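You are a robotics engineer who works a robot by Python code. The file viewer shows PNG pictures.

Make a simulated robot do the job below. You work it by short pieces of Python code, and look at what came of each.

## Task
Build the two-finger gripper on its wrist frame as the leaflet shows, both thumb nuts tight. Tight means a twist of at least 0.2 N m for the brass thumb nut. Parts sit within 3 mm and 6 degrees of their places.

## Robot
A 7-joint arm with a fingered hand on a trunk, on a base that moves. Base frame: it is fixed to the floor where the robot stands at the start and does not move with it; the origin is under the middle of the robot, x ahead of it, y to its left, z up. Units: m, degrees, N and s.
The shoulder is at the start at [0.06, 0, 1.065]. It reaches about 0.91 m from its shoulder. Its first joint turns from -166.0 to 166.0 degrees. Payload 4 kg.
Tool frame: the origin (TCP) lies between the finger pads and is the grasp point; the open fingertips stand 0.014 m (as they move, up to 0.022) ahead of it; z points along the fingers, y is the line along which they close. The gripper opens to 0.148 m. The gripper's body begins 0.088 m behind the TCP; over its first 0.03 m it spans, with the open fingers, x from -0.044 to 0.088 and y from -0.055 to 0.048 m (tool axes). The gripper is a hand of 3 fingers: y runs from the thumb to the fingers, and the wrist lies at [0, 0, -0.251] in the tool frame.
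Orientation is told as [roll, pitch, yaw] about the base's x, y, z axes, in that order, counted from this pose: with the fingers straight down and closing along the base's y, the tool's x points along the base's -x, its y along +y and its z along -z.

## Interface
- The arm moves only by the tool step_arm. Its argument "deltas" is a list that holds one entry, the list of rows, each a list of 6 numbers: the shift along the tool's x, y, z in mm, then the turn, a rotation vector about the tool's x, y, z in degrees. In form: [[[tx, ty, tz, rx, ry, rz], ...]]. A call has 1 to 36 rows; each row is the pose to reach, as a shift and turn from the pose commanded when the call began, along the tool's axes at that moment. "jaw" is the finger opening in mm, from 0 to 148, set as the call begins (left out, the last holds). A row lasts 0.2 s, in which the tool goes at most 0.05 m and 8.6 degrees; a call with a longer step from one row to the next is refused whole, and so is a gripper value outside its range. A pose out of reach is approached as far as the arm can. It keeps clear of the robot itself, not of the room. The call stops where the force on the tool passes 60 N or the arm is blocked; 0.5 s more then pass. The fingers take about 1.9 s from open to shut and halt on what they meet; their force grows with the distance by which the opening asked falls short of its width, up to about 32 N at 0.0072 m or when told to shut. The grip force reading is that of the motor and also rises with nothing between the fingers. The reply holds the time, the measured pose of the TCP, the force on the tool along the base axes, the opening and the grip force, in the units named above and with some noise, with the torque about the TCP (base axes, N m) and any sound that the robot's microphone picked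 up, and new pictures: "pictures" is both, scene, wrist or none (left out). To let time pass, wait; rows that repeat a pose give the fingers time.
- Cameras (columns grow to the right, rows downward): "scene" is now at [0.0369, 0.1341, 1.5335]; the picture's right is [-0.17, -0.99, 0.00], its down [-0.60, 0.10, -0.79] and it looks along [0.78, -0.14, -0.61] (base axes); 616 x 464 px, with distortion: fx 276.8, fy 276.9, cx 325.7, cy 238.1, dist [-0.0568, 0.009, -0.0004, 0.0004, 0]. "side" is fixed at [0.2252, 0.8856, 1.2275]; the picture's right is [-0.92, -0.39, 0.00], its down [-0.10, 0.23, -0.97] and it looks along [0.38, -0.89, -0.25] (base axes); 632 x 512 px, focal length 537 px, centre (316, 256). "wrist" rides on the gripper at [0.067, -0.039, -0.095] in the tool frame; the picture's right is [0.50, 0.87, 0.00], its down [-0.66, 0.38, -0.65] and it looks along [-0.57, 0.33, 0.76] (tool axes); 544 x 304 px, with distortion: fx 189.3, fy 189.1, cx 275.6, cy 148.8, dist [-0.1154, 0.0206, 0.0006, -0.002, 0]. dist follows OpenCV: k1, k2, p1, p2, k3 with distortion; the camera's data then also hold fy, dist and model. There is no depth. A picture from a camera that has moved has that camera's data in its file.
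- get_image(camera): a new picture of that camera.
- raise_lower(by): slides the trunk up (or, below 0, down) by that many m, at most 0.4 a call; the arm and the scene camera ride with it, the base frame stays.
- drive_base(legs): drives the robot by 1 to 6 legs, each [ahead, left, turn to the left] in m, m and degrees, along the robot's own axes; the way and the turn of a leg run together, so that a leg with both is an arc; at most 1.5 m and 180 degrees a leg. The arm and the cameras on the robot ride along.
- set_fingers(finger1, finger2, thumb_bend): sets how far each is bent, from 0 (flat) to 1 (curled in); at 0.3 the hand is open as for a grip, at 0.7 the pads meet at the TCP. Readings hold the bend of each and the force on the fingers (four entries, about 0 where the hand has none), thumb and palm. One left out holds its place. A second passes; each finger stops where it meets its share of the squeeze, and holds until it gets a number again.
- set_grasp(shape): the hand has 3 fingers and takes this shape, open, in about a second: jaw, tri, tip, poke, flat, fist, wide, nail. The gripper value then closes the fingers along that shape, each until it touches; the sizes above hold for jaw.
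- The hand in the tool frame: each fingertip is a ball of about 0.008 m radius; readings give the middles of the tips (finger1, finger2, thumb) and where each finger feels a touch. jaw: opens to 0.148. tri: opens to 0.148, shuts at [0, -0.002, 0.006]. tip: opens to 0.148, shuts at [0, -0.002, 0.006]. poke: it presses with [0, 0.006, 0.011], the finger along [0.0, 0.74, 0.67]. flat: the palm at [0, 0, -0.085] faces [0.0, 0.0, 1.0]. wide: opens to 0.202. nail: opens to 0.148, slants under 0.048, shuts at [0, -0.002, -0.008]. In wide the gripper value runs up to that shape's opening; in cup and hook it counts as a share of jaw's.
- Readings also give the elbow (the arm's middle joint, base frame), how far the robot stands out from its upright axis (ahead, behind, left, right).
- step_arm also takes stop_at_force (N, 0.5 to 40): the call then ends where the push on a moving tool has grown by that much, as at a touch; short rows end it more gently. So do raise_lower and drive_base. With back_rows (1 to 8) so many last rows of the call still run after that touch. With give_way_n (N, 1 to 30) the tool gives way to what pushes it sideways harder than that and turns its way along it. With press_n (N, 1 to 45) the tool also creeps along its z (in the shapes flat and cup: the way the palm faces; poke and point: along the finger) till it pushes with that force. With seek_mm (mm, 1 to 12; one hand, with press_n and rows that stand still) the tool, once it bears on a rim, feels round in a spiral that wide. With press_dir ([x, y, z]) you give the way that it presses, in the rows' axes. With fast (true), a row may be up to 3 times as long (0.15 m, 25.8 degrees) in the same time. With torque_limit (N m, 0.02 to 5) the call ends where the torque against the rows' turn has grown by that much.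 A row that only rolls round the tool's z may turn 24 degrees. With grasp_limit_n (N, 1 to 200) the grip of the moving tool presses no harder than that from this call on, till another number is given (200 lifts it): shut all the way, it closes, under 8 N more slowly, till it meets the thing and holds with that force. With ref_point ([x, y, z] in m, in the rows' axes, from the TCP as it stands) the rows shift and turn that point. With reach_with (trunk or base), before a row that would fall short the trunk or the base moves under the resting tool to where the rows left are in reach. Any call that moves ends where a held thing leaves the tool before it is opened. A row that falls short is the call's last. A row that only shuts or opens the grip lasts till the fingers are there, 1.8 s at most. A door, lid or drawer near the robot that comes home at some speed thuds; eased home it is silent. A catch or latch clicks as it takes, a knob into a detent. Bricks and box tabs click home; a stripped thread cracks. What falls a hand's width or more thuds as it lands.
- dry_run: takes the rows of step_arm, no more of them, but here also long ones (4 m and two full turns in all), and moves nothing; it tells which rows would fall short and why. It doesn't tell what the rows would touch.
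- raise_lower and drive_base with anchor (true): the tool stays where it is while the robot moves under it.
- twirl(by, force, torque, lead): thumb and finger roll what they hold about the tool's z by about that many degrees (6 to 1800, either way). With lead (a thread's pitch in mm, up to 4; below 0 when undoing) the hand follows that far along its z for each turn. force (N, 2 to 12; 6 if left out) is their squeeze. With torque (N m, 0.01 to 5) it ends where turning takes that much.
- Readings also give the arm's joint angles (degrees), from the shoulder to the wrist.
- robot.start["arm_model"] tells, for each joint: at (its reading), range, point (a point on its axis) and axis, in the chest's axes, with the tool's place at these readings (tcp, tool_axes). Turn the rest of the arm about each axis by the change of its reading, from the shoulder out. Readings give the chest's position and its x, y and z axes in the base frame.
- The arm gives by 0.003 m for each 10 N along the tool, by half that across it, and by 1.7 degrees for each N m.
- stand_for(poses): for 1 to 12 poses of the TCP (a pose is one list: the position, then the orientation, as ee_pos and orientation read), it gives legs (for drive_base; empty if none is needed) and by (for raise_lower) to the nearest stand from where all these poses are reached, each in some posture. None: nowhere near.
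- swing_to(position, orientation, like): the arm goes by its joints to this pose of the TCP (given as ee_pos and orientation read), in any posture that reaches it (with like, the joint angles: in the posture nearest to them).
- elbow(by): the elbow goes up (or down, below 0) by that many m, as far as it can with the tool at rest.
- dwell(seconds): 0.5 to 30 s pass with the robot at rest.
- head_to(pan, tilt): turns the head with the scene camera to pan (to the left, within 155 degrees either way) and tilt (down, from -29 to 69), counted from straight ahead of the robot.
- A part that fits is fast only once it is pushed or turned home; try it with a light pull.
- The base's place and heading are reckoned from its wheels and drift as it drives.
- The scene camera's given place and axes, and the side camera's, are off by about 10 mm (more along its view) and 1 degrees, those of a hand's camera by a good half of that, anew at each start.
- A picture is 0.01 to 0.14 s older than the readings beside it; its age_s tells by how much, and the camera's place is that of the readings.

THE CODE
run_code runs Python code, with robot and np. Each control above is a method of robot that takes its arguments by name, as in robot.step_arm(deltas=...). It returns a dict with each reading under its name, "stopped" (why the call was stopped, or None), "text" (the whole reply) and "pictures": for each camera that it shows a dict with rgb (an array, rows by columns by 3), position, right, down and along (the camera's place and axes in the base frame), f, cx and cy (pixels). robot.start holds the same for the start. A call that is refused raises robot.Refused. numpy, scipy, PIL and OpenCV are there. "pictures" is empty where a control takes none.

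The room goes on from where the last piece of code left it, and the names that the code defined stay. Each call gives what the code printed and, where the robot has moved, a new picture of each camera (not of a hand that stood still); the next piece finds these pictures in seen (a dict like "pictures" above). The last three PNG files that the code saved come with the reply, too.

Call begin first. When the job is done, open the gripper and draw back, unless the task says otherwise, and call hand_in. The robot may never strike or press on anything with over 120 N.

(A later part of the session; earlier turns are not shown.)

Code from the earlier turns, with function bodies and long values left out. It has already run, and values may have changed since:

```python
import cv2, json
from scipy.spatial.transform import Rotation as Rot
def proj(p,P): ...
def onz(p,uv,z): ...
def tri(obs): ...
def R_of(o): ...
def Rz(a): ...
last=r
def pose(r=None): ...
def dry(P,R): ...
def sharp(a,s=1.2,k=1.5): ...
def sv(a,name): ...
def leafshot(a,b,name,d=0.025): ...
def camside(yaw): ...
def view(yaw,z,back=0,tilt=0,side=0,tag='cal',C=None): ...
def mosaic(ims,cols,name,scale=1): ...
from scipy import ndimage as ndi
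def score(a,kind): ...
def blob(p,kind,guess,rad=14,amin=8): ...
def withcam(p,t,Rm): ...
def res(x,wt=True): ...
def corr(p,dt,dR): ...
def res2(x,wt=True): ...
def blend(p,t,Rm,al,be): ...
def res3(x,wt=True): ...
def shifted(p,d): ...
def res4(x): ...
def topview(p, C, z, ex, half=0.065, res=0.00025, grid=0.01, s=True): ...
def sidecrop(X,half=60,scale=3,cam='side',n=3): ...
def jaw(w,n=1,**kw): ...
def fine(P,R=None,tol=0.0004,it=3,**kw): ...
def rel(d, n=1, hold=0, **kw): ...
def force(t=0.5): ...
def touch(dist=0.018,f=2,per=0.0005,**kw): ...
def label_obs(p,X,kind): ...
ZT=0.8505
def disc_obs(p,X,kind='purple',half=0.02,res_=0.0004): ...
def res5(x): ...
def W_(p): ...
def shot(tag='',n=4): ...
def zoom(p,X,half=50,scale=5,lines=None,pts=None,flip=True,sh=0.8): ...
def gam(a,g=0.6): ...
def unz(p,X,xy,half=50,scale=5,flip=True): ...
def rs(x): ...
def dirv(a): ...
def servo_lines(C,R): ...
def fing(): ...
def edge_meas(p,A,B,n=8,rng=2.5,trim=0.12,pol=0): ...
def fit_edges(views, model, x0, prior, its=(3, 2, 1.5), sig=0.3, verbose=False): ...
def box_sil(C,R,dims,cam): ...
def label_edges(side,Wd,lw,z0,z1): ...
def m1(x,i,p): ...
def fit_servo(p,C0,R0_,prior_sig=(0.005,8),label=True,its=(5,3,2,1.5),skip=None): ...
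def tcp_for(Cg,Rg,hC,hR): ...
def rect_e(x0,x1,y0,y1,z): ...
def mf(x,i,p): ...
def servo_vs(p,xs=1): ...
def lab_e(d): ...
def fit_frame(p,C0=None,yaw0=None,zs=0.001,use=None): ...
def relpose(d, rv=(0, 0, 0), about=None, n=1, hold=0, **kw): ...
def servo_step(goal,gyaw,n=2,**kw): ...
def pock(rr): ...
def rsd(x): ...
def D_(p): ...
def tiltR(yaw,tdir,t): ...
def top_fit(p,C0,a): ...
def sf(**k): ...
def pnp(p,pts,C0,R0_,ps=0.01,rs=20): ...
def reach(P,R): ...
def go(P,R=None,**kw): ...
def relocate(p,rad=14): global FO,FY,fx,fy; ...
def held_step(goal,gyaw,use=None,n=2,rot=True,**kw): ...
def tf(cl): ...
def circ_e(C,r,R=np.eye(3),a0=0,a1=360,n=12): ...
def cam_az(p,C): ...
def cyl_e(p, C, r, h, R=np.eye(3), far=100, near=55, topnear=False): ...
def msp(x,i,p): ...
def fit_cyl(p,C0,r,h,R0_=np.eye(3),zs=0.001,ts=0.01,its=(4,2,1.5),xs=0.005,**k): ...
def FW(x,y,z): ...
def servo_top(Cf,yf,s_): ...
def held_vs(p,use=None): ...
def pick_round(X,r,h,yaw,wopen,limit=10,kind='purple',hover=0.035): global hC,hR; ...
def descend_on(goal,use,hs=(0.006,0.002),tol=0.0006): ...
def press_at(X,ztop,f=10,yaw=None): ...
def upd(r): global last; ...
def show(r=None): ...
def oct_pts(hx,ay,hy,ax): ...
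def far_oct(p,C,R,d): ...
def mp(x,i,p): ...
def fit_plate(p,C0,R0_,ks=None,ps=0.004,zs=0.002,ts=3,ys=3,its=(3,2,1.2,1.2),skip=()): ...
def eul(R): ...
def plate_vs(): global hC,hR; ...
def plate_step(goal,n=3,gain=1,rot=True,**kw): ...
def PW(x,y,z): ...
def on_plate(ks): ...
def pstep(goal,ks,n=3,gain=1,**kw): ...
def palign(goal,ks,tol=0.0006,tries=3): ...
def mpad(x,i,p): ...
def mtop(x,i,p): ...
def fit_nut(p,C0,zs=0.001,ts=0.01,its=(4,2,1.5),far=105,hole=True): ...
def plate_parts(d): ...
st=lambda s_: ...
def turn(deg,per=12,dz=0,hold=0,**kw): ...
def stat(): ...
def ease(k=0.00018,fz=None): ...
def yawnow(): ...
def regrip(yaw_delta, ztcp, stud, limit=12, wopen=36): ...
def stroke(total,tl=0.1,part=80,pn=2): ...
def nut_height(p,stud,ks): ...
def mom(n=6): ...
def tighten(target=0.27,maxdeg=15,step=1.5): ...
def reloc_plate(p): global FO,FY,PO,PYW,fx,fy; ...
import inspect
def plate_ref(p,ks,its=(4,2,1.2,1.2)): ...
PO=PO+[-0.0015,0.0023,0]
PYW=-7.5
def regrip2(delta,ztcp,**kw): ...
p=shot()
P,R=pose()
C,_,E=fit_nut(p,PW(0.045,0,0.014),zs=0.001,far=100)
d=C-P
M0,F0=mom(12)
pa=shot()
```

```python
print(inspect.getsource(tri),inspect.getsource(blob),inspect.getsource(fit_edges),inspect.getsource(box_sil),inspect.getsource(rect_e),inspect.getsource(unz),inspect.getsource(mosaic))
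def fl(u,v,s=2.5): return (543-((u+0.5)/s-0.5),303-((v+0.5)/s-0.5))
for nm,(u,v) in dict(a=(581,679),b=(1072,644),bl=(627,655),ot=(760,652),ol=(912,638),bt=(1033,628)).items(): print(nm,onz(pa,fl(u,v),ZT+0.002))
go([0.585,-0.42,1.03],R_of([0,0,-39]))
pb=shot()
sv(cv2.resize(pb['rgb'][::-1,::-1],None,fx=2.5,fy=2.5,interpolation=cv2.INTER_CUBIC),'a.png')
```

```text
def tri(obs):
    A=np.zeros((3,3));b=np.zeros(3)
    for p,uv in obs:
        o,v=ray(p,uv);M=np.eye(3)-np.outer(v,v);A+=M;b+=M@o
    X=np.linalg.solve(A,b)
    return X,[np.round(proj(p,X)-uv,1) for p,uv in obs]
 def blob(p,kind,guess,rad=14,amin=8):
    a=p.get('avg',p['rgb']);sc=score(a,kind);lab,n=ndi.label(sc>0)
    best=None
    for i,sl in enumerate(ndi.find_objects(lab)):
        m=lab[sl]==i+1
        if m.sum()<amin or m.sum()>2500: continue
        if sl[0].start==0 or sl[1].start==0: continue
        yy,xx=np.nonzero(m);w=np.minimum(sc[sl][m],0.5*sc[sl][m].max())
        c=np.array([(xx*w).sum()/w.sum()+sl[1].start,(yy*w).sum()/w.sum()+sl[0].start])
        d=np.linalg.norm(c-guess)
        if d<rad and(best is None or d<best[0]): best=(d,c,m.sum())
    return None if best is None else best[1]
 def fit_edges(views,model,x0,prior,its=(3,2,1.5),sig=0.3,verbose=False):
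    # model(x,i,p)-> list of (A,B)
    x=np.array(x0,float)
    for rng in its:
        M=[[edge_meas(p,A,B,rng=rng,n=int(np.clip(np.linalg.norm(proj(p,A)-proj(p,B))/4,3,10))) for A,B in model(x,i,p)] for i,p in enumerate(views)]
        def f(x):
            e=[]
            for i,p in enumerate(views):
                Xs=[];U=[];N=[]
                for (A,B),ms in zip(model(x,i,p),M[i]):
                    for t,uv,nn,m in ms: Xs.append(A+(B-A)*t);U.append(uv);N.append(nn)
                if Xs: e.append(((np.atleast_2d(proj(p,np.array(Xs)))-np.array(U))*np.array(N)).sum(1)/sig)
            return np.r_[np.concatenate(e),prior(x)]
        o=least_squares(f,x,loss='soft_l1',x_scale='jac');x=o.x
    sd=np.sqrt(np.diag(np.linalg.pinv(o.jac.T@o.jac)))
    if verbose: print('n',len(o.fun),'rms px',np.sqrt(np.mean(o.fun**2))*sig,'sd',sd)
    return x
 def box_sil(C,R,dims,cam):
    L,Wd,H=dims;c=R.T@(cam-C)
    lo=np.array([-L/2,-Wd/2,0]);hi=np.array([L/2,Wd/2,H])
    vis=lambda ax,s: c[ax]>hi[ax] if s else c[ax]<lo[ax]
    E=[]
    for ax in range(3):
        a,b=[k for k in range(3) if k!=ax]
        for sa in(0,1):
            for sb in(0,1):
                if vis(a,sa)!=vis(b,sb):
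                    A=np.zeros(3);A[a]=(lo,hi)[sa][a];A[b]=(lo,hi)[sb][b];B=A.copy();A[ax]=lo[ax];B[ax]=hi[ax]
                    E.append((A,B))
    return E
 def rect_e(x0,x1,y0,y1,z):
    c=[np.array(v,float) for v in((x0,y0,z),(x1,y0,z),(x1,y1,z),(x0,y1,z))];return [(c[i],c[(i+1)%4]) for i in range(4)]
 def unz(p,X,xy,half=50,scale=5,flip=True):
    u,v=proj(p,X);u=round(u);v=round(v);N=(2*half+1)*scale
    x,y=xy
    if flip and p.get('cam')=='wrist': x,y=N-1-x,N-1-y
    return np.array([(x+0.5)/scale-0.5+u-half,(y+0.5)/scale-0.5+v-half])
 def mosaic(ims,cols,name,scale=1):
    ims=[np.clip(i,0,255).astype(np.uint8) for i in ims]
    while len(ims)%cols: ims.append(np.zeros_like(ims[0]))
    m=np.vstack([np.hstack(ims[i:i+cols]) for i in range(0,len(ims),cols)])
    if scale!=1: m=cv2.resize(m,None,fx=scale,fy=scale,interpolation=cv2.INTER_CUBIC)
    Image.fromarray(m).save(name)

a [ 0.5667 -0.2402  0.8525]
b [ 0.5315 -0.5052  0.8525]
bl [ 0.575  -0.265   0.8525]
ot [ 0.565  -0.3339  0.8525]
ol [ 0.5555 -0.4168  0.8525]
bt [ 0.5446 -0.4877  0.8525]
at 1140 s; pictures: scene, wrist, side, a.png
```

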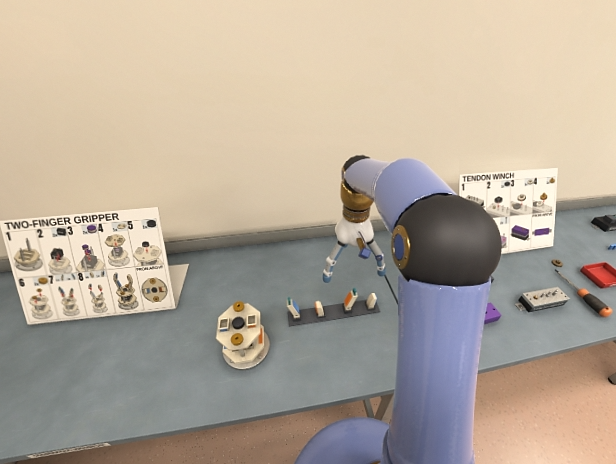

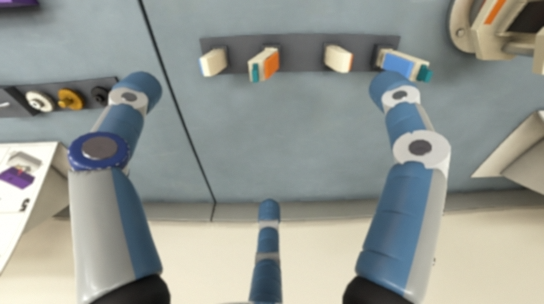

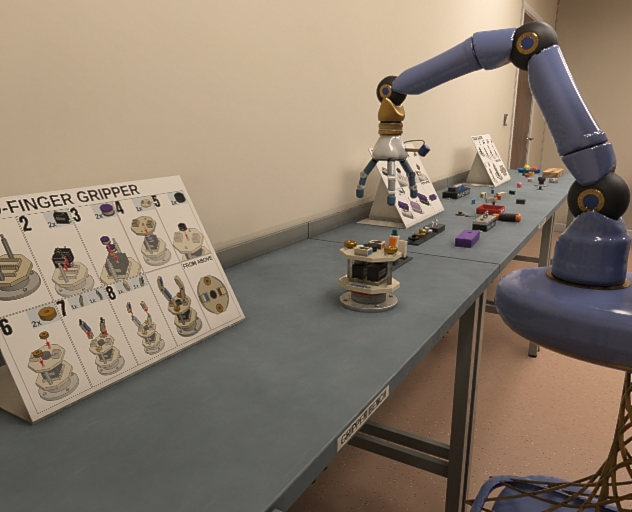

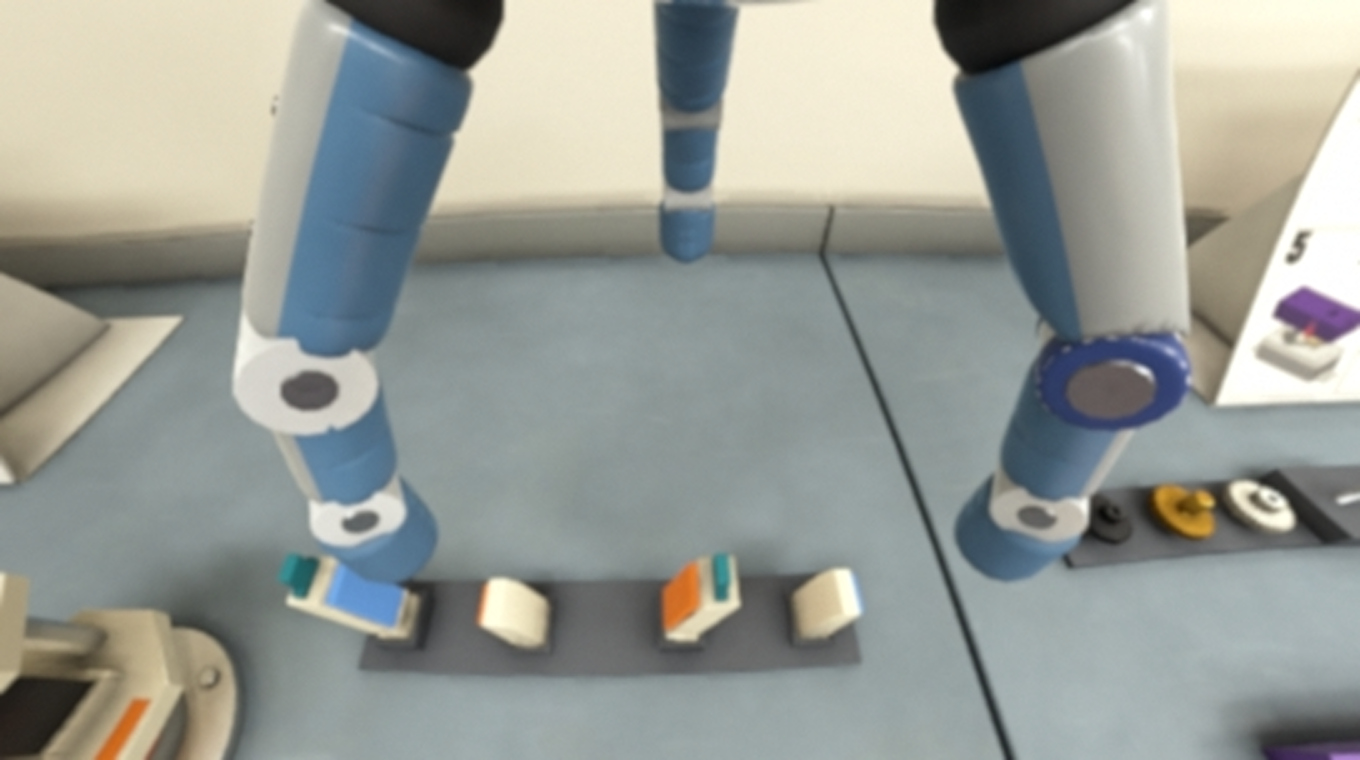

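```python
print(tri([(pa,fl(572,578)),(pb,fl(295,574))]))
print(tri([(pa,fl(755,590)),(pb,fl(497,600))]))
RY=-7.6;rx=dirv(RY);ry=dirv(RY+90)
RO=np.array([0.575,-0.265,ZT])+rx*0.014
def RW(x,y,z): return RO+rx*x+ry*y+np.array([0,0,z])
yw=RY-30
go(RW(-0.06,-0.075,0.18),R_of([0,0,yw]))
pc=shot()
sv(cv2.resize(pc['rgb'][::-1,::-1],None,fx=2.5,fy=2.5,interpolation=cv2.INTER_CUBIC),'a.png')
print(last['fingertips'])
```

```text
(array([ 0.589 , -0.252 ,  0.9382]), [array([ 0. , -0.4]), array([-0.1,  0.4])])
(array([ 0.5824, -0.3294,  0.9008]), [array([-0.2, -1.3]), array([-0. ,  1.3])])
[[0.0681, 0.0394, 0.006], [-0.0682, 0.0392, 0.0052], [0.0, -0.0779, 0.0056]]
at 1142 s; pictures: scene, wrist, side, a.png
```

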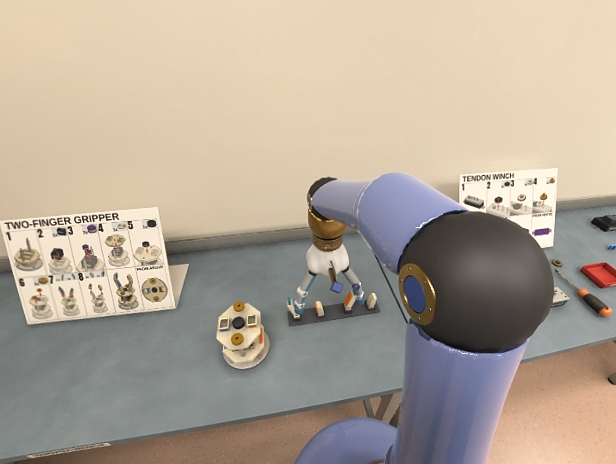

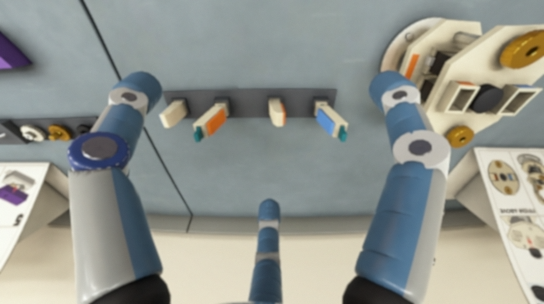

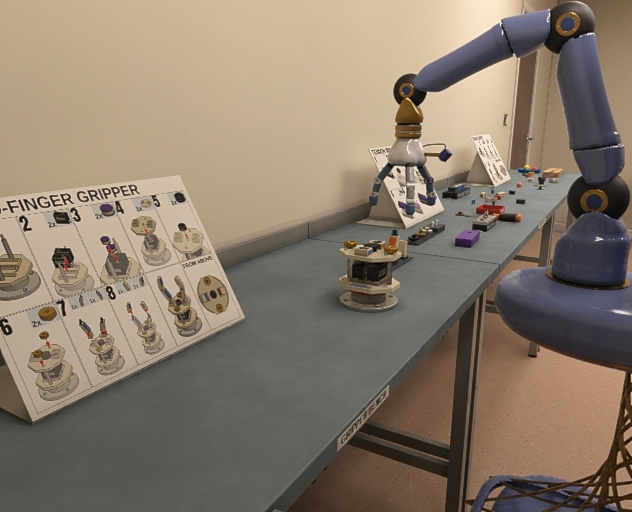

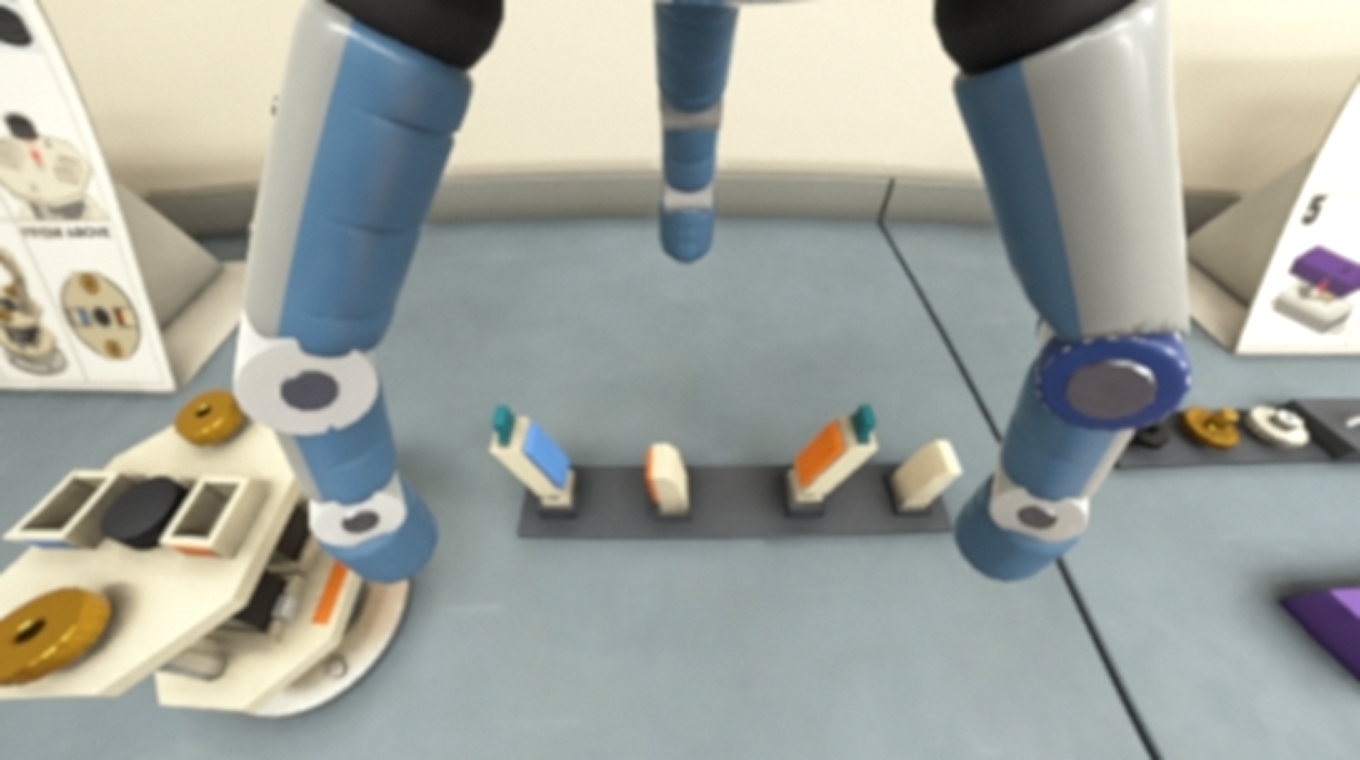

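```python
Rv=tiltR(yw,RY,35)
print(Rv, Rv@[0.067,-0.039,-0.095])
tips=np.array(last['fingertips']);print((Rz(RY).T@Rv@tips.T).T)
print(dry(RW(-0.035,-0.075,0.16),Rv)); print(dry(RW(-0.035,-0.075,0.09),Rv))
```

```text
[[-0.637   0.5205  0.5685]
 [ 0.5894  0.8042 -0.0759]
 [-0.4967  0.2868 -0.8192]] [-0.117   0.0153  0.0334]
[[-0.0287  0.0682 -0.0274]
 [ 0.0674 -0.0002  0.0409]
 [-0.0287 -0.0675 -0.0269]]
every row is in reach
fingertips at the last pose, as now bent (base frame): [[0.524, -0.266, 0.984], [0.61, -0.346, 1.052], [0.507, -0.4, 0.984]]
every row is in reach
fingertips at the last pose, as now bent (base frame): [[0.524, -0.265, 0.914], [0.61, -0.346, 0.982], [0.507, -0.4, 0.914]]
at 1142 s; pictures: scene, wrist, side
```

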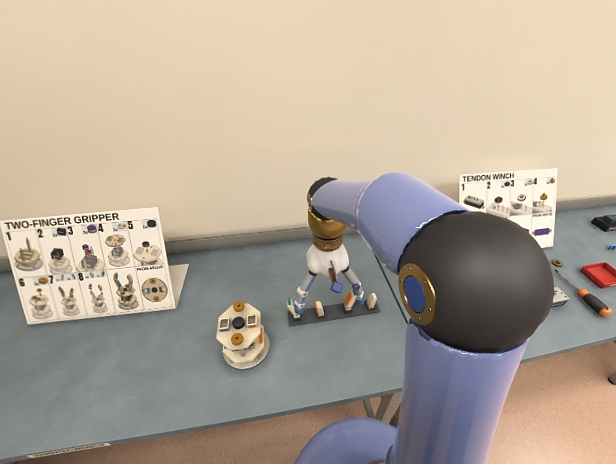

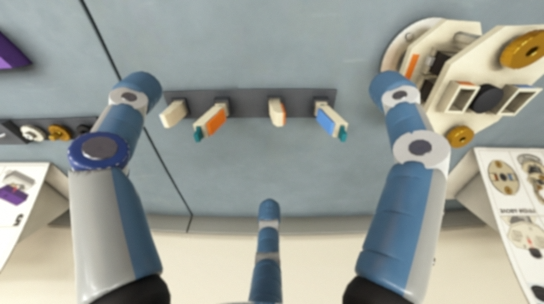

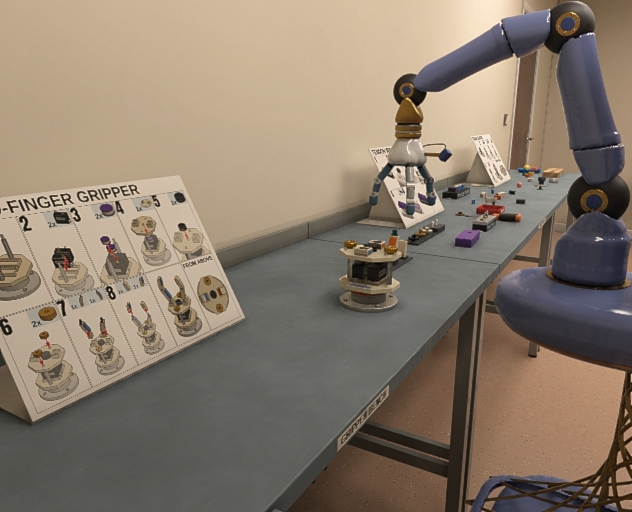

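```python
go(RW(-0.03,-0.075,0.16),Rv)
go(RW(-0.03,-0.075,0.09),Rv,step=0.02,stop_at_force=5)
V={}
V['ot']=shot()
go(RW(-0.03,-0.025,0.09),Rv,step=0.02,stop_at_force=5);V['bl']=shot()
go(RW(-0.03,-0.15,0.09),Rv,step=0.025);V['ol']=shot()
go(RW(-0.03,-0.225,0.09),Rv,step=0.025);V['bt']=shot()
def ortho(p,O,ex,ez,y0,y1,z0,z1,s=8,grid=True):
    ys=np.arange(y0*s,y1*s)/s;zs=np.arange(z1*s,z0*s,-1)/s
    Y,Z=np.meshgrid(ys,zs);X=O+Y.reshape(-1,1)*ex/1000+Z.reshape(-1,1)*ez/1000
    uv=proj(p,X).reshape(*Y.shape,2).astype(np.float32)
    a=cv2.remap(sharp(np.array(p.get('avg',p['rgb']),np.float32),1.2,0.8),uv[...,0],uv[...,1],cv2.INTER_CUBIC)
    a=np.clip(a,0,255).astype(np.uint8).copy()
    if grid:
        for y in range(int(np.ceil(y0/10))*10,y1,10):
            for z in range(int(np.ceil(z0/10))*10,z1,10): cv2.circle(a,(int((y-y0)*s),int((z1-z)*s)),1 if(y and z) else 2,(255,0,0),-1)
    return a
ims=[ortho(V[k],RW(-0.010,y,0),-ry,np.array([0,0,1.]),-25,25,-5,100) for k,y in(('bl',0),('ot',-0.0735),('ol',-0.151),('bt',-0.225))]
mosaic(ims,4,'a.png')
```

```text
at 1152 s; pictures: scene, wrist, side, a.png
```

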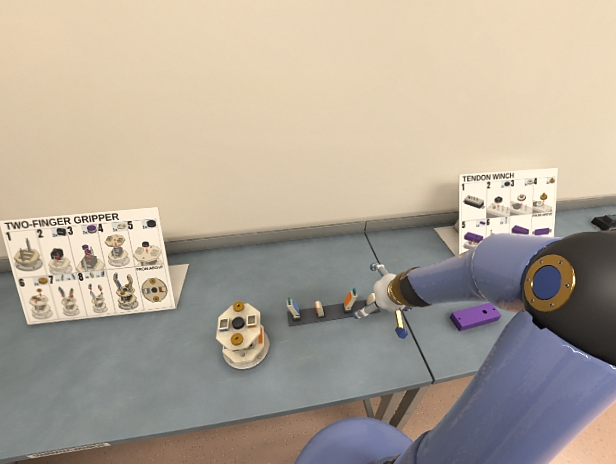

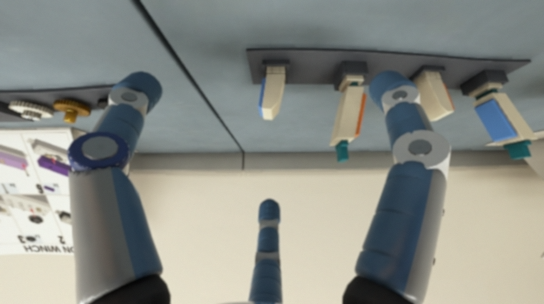

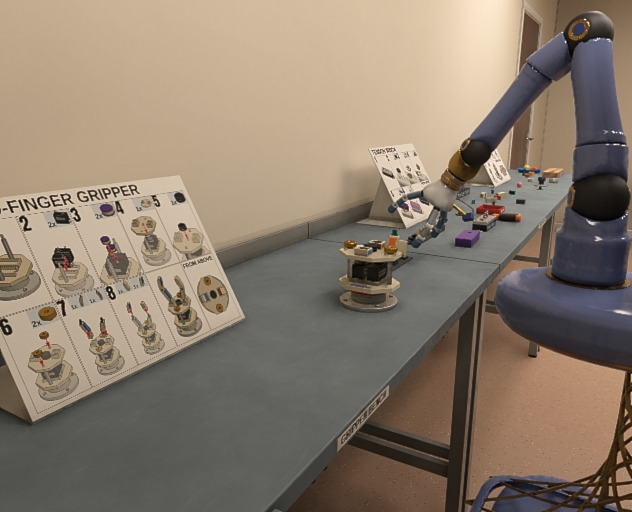

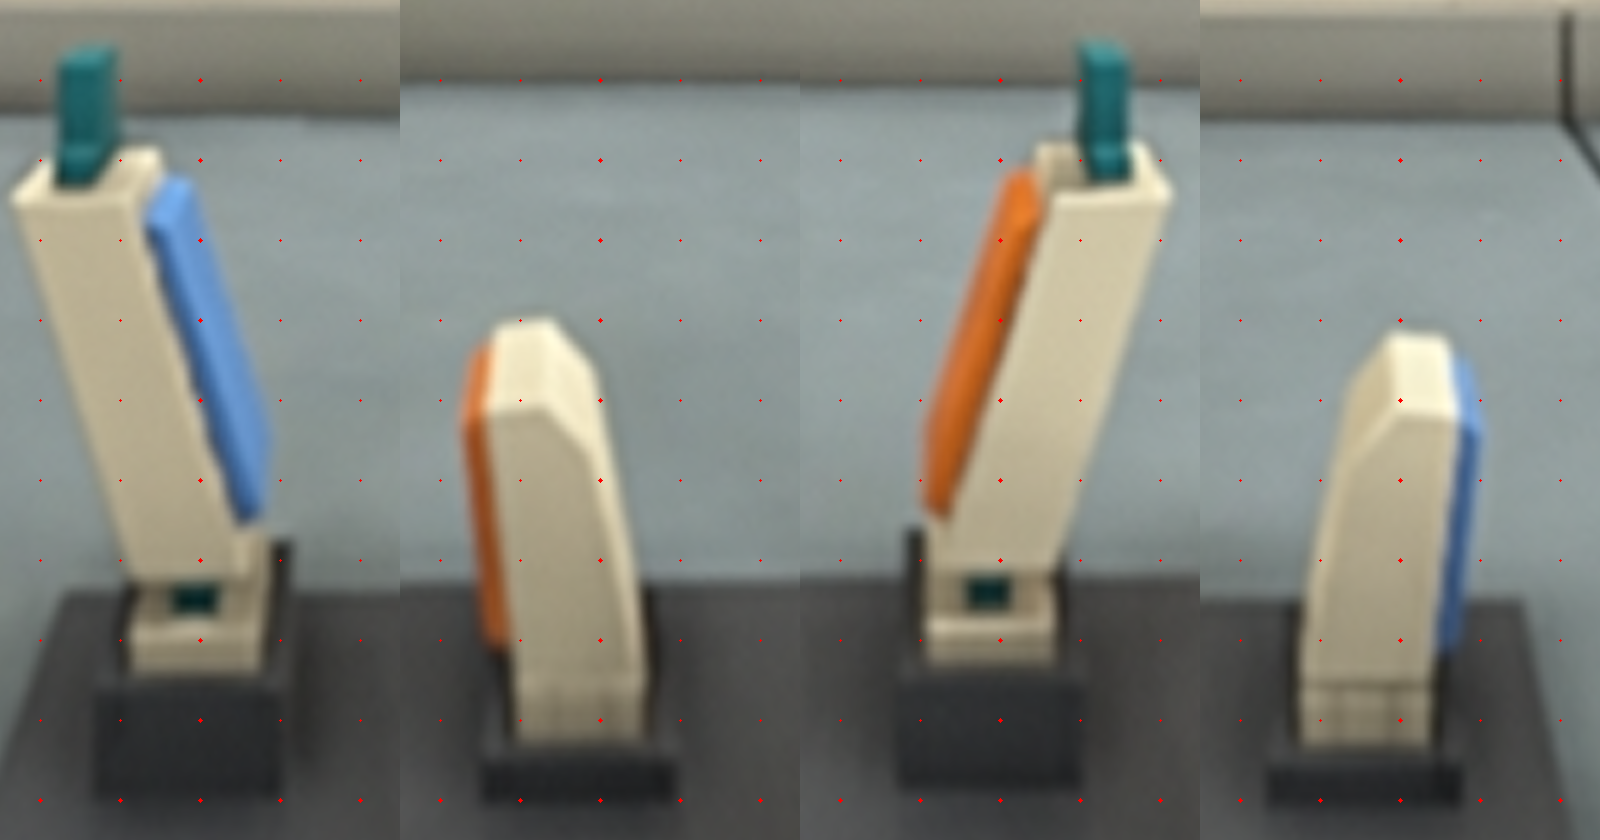

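```python
go(RW(-0.03,-0.20,0.17),Rv)
go(RW(0,-0.19,0.135),R_of([0,0,yw]))
go(RW(0,-0.19,0.125),R_of([0,0,RY+60]));V['r1']=shot()
go(RW(0,-0.04,0.135),R_of([0,0,RY+60]));V['r2']=shot()
go(RW(0,-0.10,0.135),R_of([0,0,RY-30]))
go(RW(0,-0.10,0.125),R_of([0,0,RY-120]));V['l1']=shot()
ims=[zoom(V['r1'],RW(0,-0.19,0.04),70,5),zoom(V['r2'],RW(0,-0.03,0.04),70,5),zoom(V['l1'],RW(0,-0.12,0.04),70,5)]
mosaic(ims,3,'a.png')
```

```text
at 1166 s; pictures: scene, wrist, side
```

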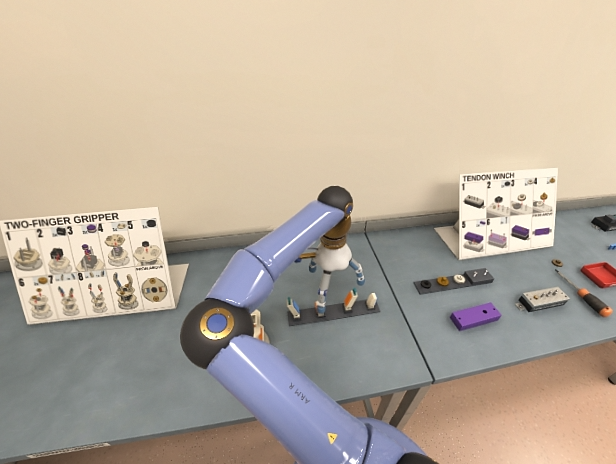

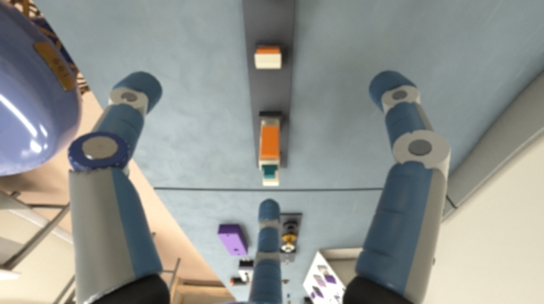

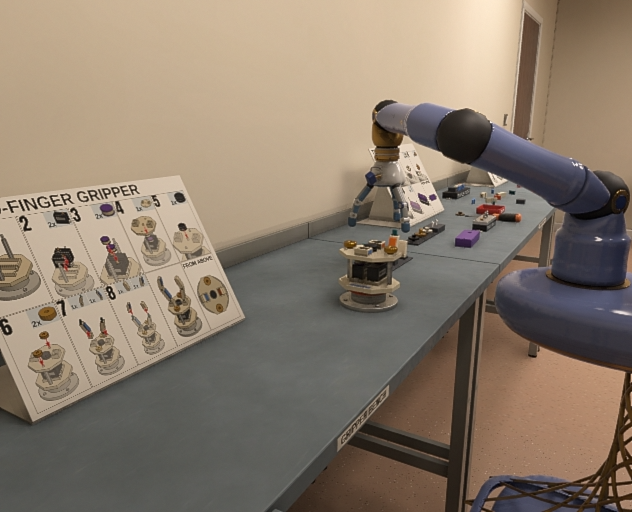

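```python
print(last['elbow'],last['joint angles'])
upd(robot.elbow(by=0.3));print(last['elbow'],last['joint angles'])
ims=[zoom(V['r1'],RW(0,-0.19,0.04),62,4),zoom(V['r2'],RW(0,-0.03,0.04),62,4),zoom(V['l1'],RW(0,-0.12,0.04),62,4)]
mosaic(ims,3,'a.png')
```

```text
[0.3654, -0.1211, 1.1909] [125.7, -68.9, 82.5, 99.1, -112.2, -93.9, 162.2]
[0.3308, -0.1596, 1.2836] [126.2, -49.1, 100.7, 99.3, -129.9, -75.8, 172.4]
at 1167 s; pictures: scene, wrist, side, a.png
```

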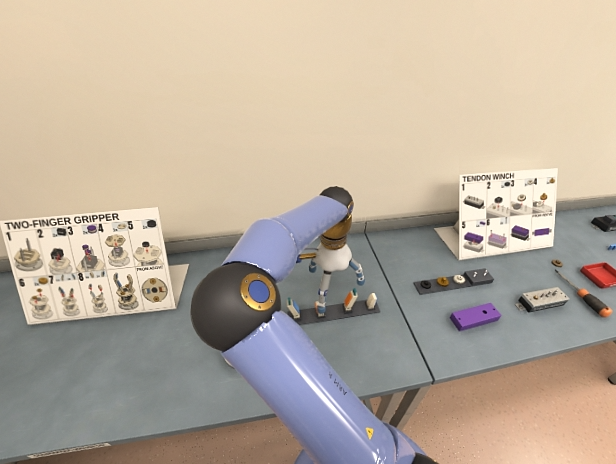

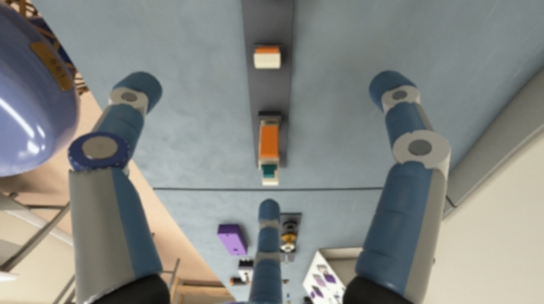

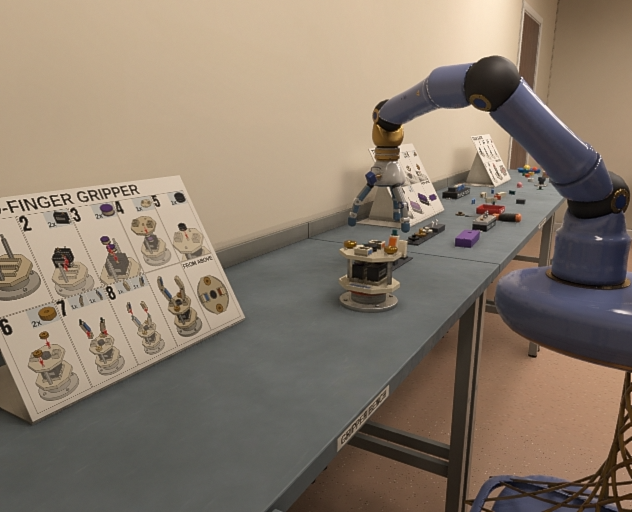

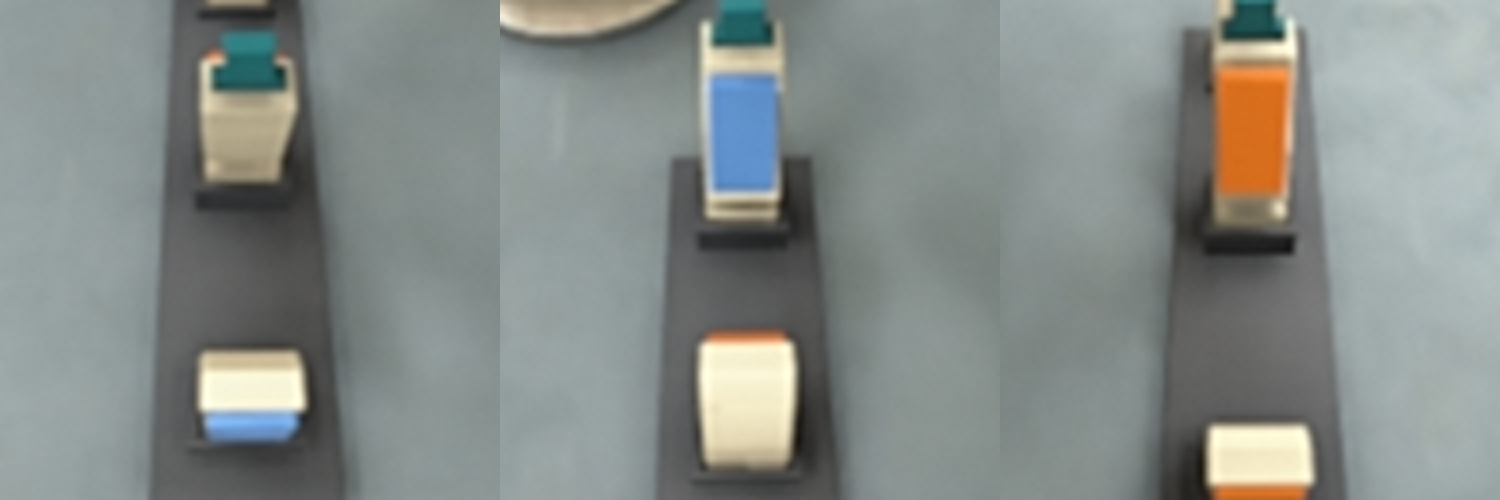

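```python
P,R=pose()
go([P[0],P[1],1.13],R_of([0,0,RY-90]));print(last['elbow'],last['joint angles'])
try:
    r=upd(robot.swing_to(position=[float(P[0]),float(P[1]),1.13],orientation=[0,0,RY-30],like=[0,15,0,95,0,70,-40]))
except robot.Refused as e: print(e)
show();print(last['elbow'],last['joint angles'])
```

```text
[0.3184, -0.1832, 1.3061] [127.8, -44.2, 88.8, 79.1, -135.4, -98.5, 148.1]
t 1173.6 pos [0.5771, -0.365, 1.1309] ori [0.2, 0.2, -37.7] F [-0.1, 0.5, -0.5] M [-0.01, 0.01, -0.02] w 0.1386 gf 0.0 stop 
[0.2501, -0.3507, 1.3753] [10.7, 17.2, 17.6, 79.5, -5.0, 84.1, -54.1]
at 1174 s; pictures: scene, wrist, side
```

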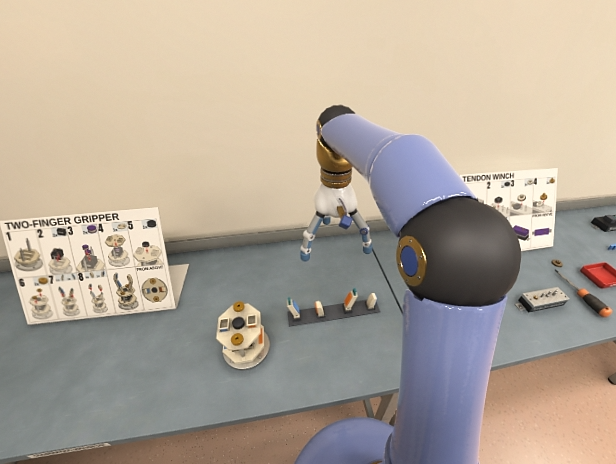

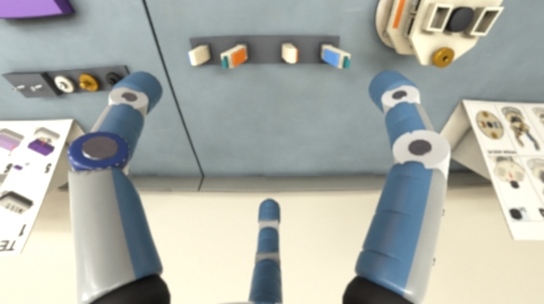

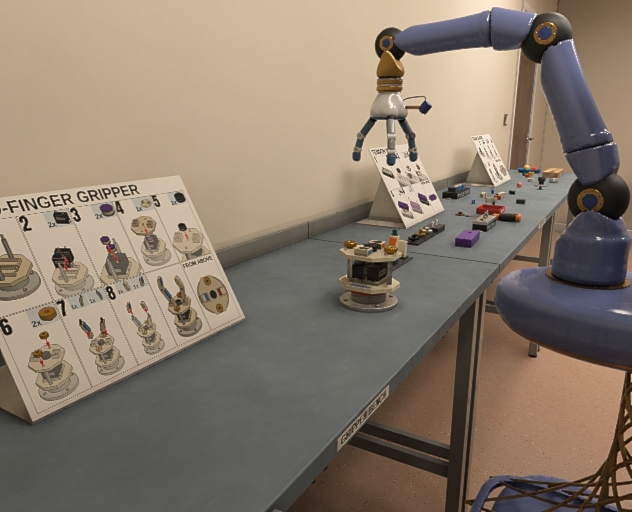

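```python
def prism(prof,hx,x0=0):
    pr=np.array(prof,float)
    ar=np.sum(pr[:,0]*np.roll(pr[:,1],-1)-pr[:,1]*np.roll(pr[:,0],-1))
    if ar<0: pr=pr[::-1]
    n=len(pr);Vv=np.array([[x0+s*hx,y,z] for s in(-1,1) for y,z in pr])/1000
    N=[];D=[]
    for i in range(n):
        e=pr[(i+1)%n]-pr[i];nn=np.array([0,e[1],-e[0]]);nn/=np.linalg.norm(nn);N.append(nn);D.append(nn@Vv[i])
    N+=[np.array([-1.,0,0]),np.array([1.,0,0])];D+=[(hx-x0)/1000,(hx+x0)/1000]
    Ed=[(i,(i+1)%n,i,n) for i in range(n)]+[(n+i,n+(i+1)%n,i,n+1) for i in range(n)]+[(i,n+i,(i-1)%n,i) for i in range(n)]
    return dict(V=Vv,N=np.array(N),D=np.array(D),E=Ed)
def boxp(y0,y1,z0,z1,hx): return prism([(y0,z0),(y1,z0),(y1,z1),(y0,z1)],hx)
def hit(part,c,X,eps=0.0002):
    # does segment c->X pass through the convex part (grown by -eps)
    d=X-c;num=(part['D']-eps-part['N']@c)[None,:];den=d@part['N'].T
    with np.errstate(divide='ignore',invalid='ignore'): t=num/den
    t0=np.where(den<0,t,-np.inf).max(1);t1=np.where(den>0,t,np.inf).min(1)
    return (np.maximum(t0,0)<np.minimum(t1,1))
def vis_edges(parts,c,use,silonly=(),occ=None,seg=0.008):
    # returns list of (part,edge,t0,t1)
    out=[]
    for nm in use:
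        pt=parts[nm];fv=pt['N']@c>pt['D']
        for k,(i,j,fa,fb) in enumerate(pt['E']):
            if not(fv[fa] or fv[fb]): continue
            if nm in silonly and fv[fa] and fv[fb]: continue
            if fv[fa] and fv[fb]:
                # skip creases beside a face that is seen almost edge-on
                m=(pt['V'][i]+pt['V'][j])/2;v=(c-m)/np.linalg.norm(c-m)
                if min(pt['N'][fa]@v,pt['N'][fb]@v)<0.2: continue
            A,B=pt['V'][i],pt['V'][j];L=np.linalg.norm(B-A)
            if L<0.003: continue
            ts=np.linspace(0.02,0.98,25);X=A+(B-A)*ts[:,None];ok=np.ones(len(ts),bool)
            for n2,p2 in parts.items():
                if n2!=nm: ok&=~hit(p2,c,X,-0.0003)
            if occ: ok&=~occ(X)
            lab,n=ndi.label(ok)
            for q in range(1,n+1):
                w=ts[lab==q]
                if (w[-1]-w[0])*L>0.003: out.append((nm,k,w[0],w[-1]))
    return out
def edges_w(parts,ve,C,R):
    E=[]
    for nm,k,t0,t1 in ve:
        pt=parts[nm];i,j=pt['E'][k][:2];A,B=pt['V'][i],pt['V'][j];E.append((C+R@(A+(B-A)*t0),C+R@(A+(B-A)*t1)))
    return E
LD0=dict(bx=11,by=8,bh=18.5,hh=13,hx=14.3,hy=11.3,z1=25,y1=0.0,al=17.5,L=48.5,w=7.5,cx=10,p0=7,p1=45,pt=3,px=8.5,ty=14.5,tw=2.5,tx=6,tz=90,sx=8.5,sz=77)
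def link_parts(d,holder=True):
    a=np.radians(d['al']);u=np.array([np.sin(a),np.cos(a)]);n=np.array([np.cos(a),-np.sin(a)]);o=np.array([d['y1'],d['z1']])
    hw=d['w']/np.cos(a);top=o+u*d['L']
    P={'base':boxp(-d['by'],d['by'],0,d['bh'],d['bx']),
       'body':prism([o+[-hw,0],o+[hw,0],top+[hw,0],top+[-hw,0]],d['cx']),
       'pad':prism([o+u*d['p0']-n*d['w'],o+u*d['p1']-n*d['w'],o+u*d['p1']-n*(d['w']+d['pt']),o+u*d['p0']-n*(d['w']+d['pt'])],d['px']),
       'tab':boxp(d['ty']-d['tw'],d['ty']+d['tw'],d['sz'],d['tz'],d['tx']),
       'sh':boxp(d['ty']-d['tw'],d['ty']+d['tw'],top[1],d['sz'],d['sx'])}
    if holder: P['hold']=boxp(-d['hy'],d['hy'],0,d['hh'],d['hx'])
    return P
LC={'bl':(RW(0,0.0005,0.003),Rz(RY)),'ol':(RW(0,-0.150,0.003),Rz(RY+180))}
def draw_link(p,C,R,d,use=None,holder=True):
    Pp=link_parts(d,holder);ve=vis_edges(Pp,R.T@(p['position']-C),use or list(Pp));return edges_w(Pp,ve,C,R)
VL=[('bl',V['bl']),('bl',V['ot']),('bl',V['r2']),('bl',pa),('ol',V['ol']),('ol',V['bt']),('ol',V['l1']),('ol',V['r1'])]
ims=[zoom(p,LC[k][0]+[0,0,0.047],65,3,lines=draw_link(p,*LC[k],LD0)) for k,p in VL]
mosaic(ims,4,'a.png')
```

```text
at 1174 s; pictures: a.png
```

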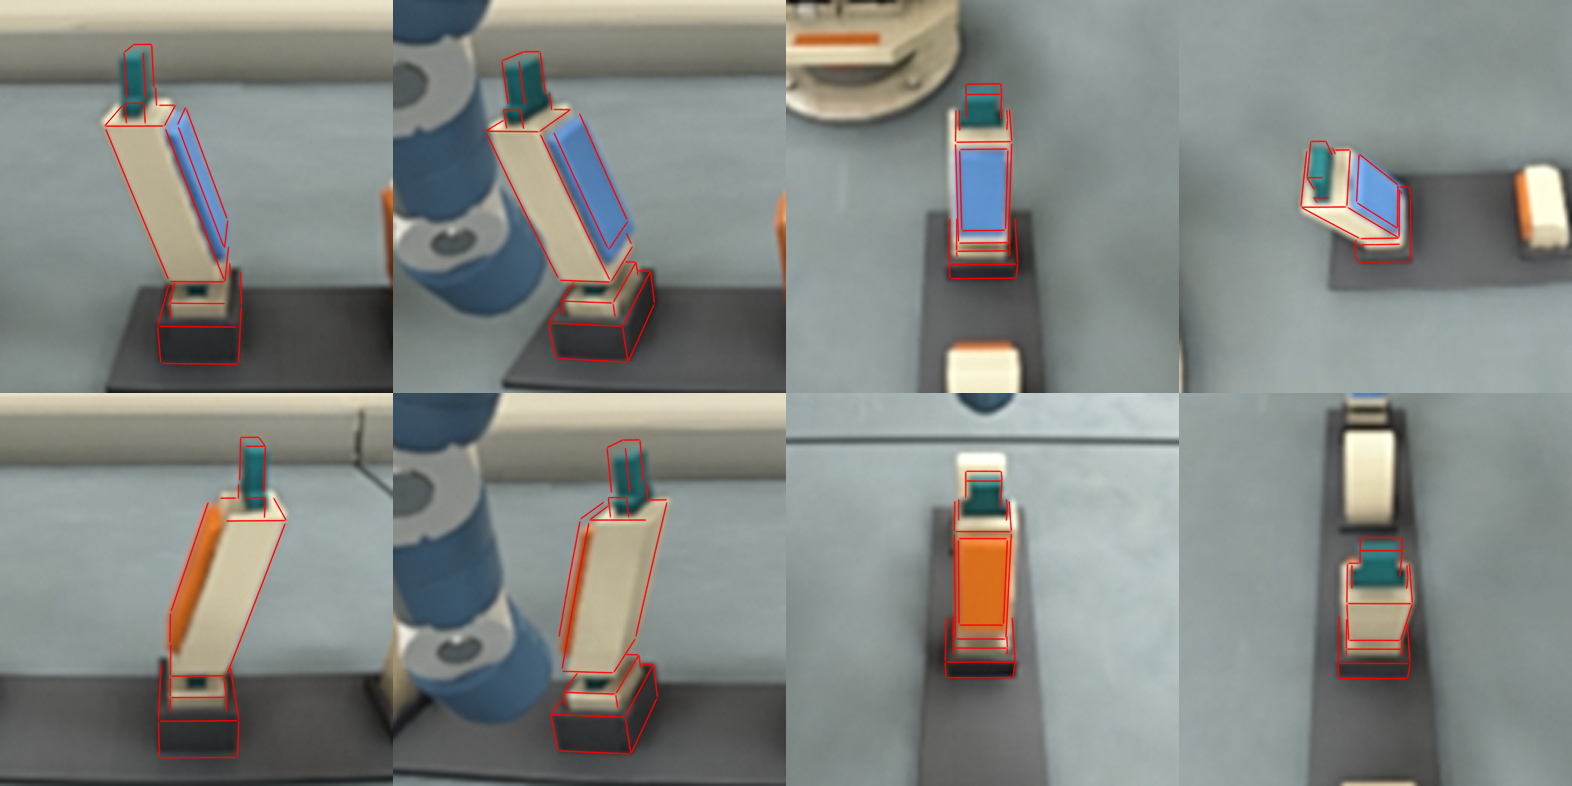

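```python
def fit_shape(VL,LC,D0,partsf,free,use,sil,sig_d=1.5,its=(3,2.5,2,1.5,1.2),sv_t=0.0008,sv_r=0.25):
    keys=list(LC);nk=len(keys);nf=len(free);nv=len(VL)
    def unpack(x):
        d=dict(D0)
        for j,k in enumerate(free): d[k]=D0[k]+x[j]
        L={k:(LC[k][0]+np.r_[x[nf+5*j:nf+5*j+2],0]/1000,Rot.from_rotvec(x[nf+5*j+2:nf+5*j+5],degrees=True).as_matrix()@LC[k][1]) for j,k in enumerate(keys)}
        return d,L
    def vp(x,i,C,R,p):
        e=x[nf+5*nk+6*i:nf+5*nk+6*i+6];Q=Rot.from_rotvec(e[3:],degrees=True).as_matrix()
        return p['position']+Q@(C-p['position'])+e[:3]/1000,Q@R
    x=np.zeros(nf+5*nk+6*nv)
    pr=lambda x:np.r_[x[:nf]/sig_d,(x[nf:nf+5*nk].reshape(-1,5)/[3,3,0.5,0.5,1]).ravel(),(x[nf+5*nk:].reshape(-1,6)/([sv_t*1000]*3+[sv_r]*3)).ravel()]
    for rng in its:
        d,L=unpack(x);Pp=partsf(d);VE=[]
        for i,(k,p) in enumerate(VL):
            C,R=vp(x,i,*L[k],p);VE.append(vis_edges(Pp,R.T@(p['position']-C),use,sil))
        cache={}
        def model(x,i,p):
            key=x[:nf+5*nk].tobytes()
            if key not in cache:
                cache.clear();d,L=unpack(x);cache[key]=(partsf(d),L)
            Pp,L=cache[key];return edges_w(Pp,VE[i],*vp(x,i,*L[VL[i][0]],p))
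        x=fit_edges([p for k,p in VL],model,x,pr,its=(rng,),verbose=(rng==its[-1]) and False)
    d,L=unpack(x);return d,L,[model(x,i,p) for i,(k,p) in enumerate(VL)],x[nf+5*nk:].reshape(-1,6)
import time as _t;t0=_t.time()
LD0.update(cx=10.8,tz=87.5,px=8.8,pt=2.7)
LD,LC2,Es,ev=fit_shape(VL,LC,LD0,link_parts,list(LD0),['base','body','pad','tab','sh','hold'],('pad','tab','sh','hold'))
print(_t.time()-t0,{k:round(v,2) for k,v in LD.items()})
for k,(C,R) in LC2.items(): print(k,Rz(RY).T@(C-RO),eul(R))
print(np.round(ev,2))
ims=[zoom(p,LC[k][0]+[0,0,0.047],65,3,lines=E) for (k,p),E in zip(VL,Es)]
mosaic(ims,4,'a.png')
```

```text
34.76308226585388 {'bx': np.float64(10.89), 'by': np.float64(7.94), 'bh': np.float64(19.43), 'hh': np.float64(13.69), 'hx': np.float64(14.25), 'hy': np.float64(11.61), 'z1': np.float64(24.42), 'y1': np.float64(0.31), 'al': np.float64(17.7), 'L': np.float64(50.21), 'w': np.float64(7.06), 'cx': np.float64(10.89), 'p0': np.float64(4.45), 'p1': np.float64(42.97), 'pt': np.float64(3.5), 'px': np.float64(9.11), 'ty': np.float64(15.68), 'tw': np.float64(2.66), 'tx': np.float64(5.64), 'tz': np.float64(86.95), 'sx': np.float64(8.19), 'sz': np.float64(77.17)}
bl [-0.0008 -0.0003  0.003 ] [-6.33  0.68 -0.1 ]
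ol [ 0.0006 -0.1505  0.003 ] [172.29   0.11   0.33]
[[ 0.37  0.53  0.84  0.24  0.   -0.  ]
 [ 0.61 -0.03  0.13 -0.12 -0.08 -0.05]
 [-0.55 -0.11  0.38  0.02  0.09  0.14]
 [-0.5  -0.39  0.2  -0.15  0.09  0.11]
 [ 1.21  0.15  0.42  0.27 -0.   -0.06]
 [ 0.45 -0.3  -0.72 -0.04  0.11  0.07]
 [-0.4   0.03 -1.16 -0.01  0.2  -0.15]
 [-1.22  0.06  1.77  0.04 -0.12  0.14]]
at 1174 s; pictures: a.png
```

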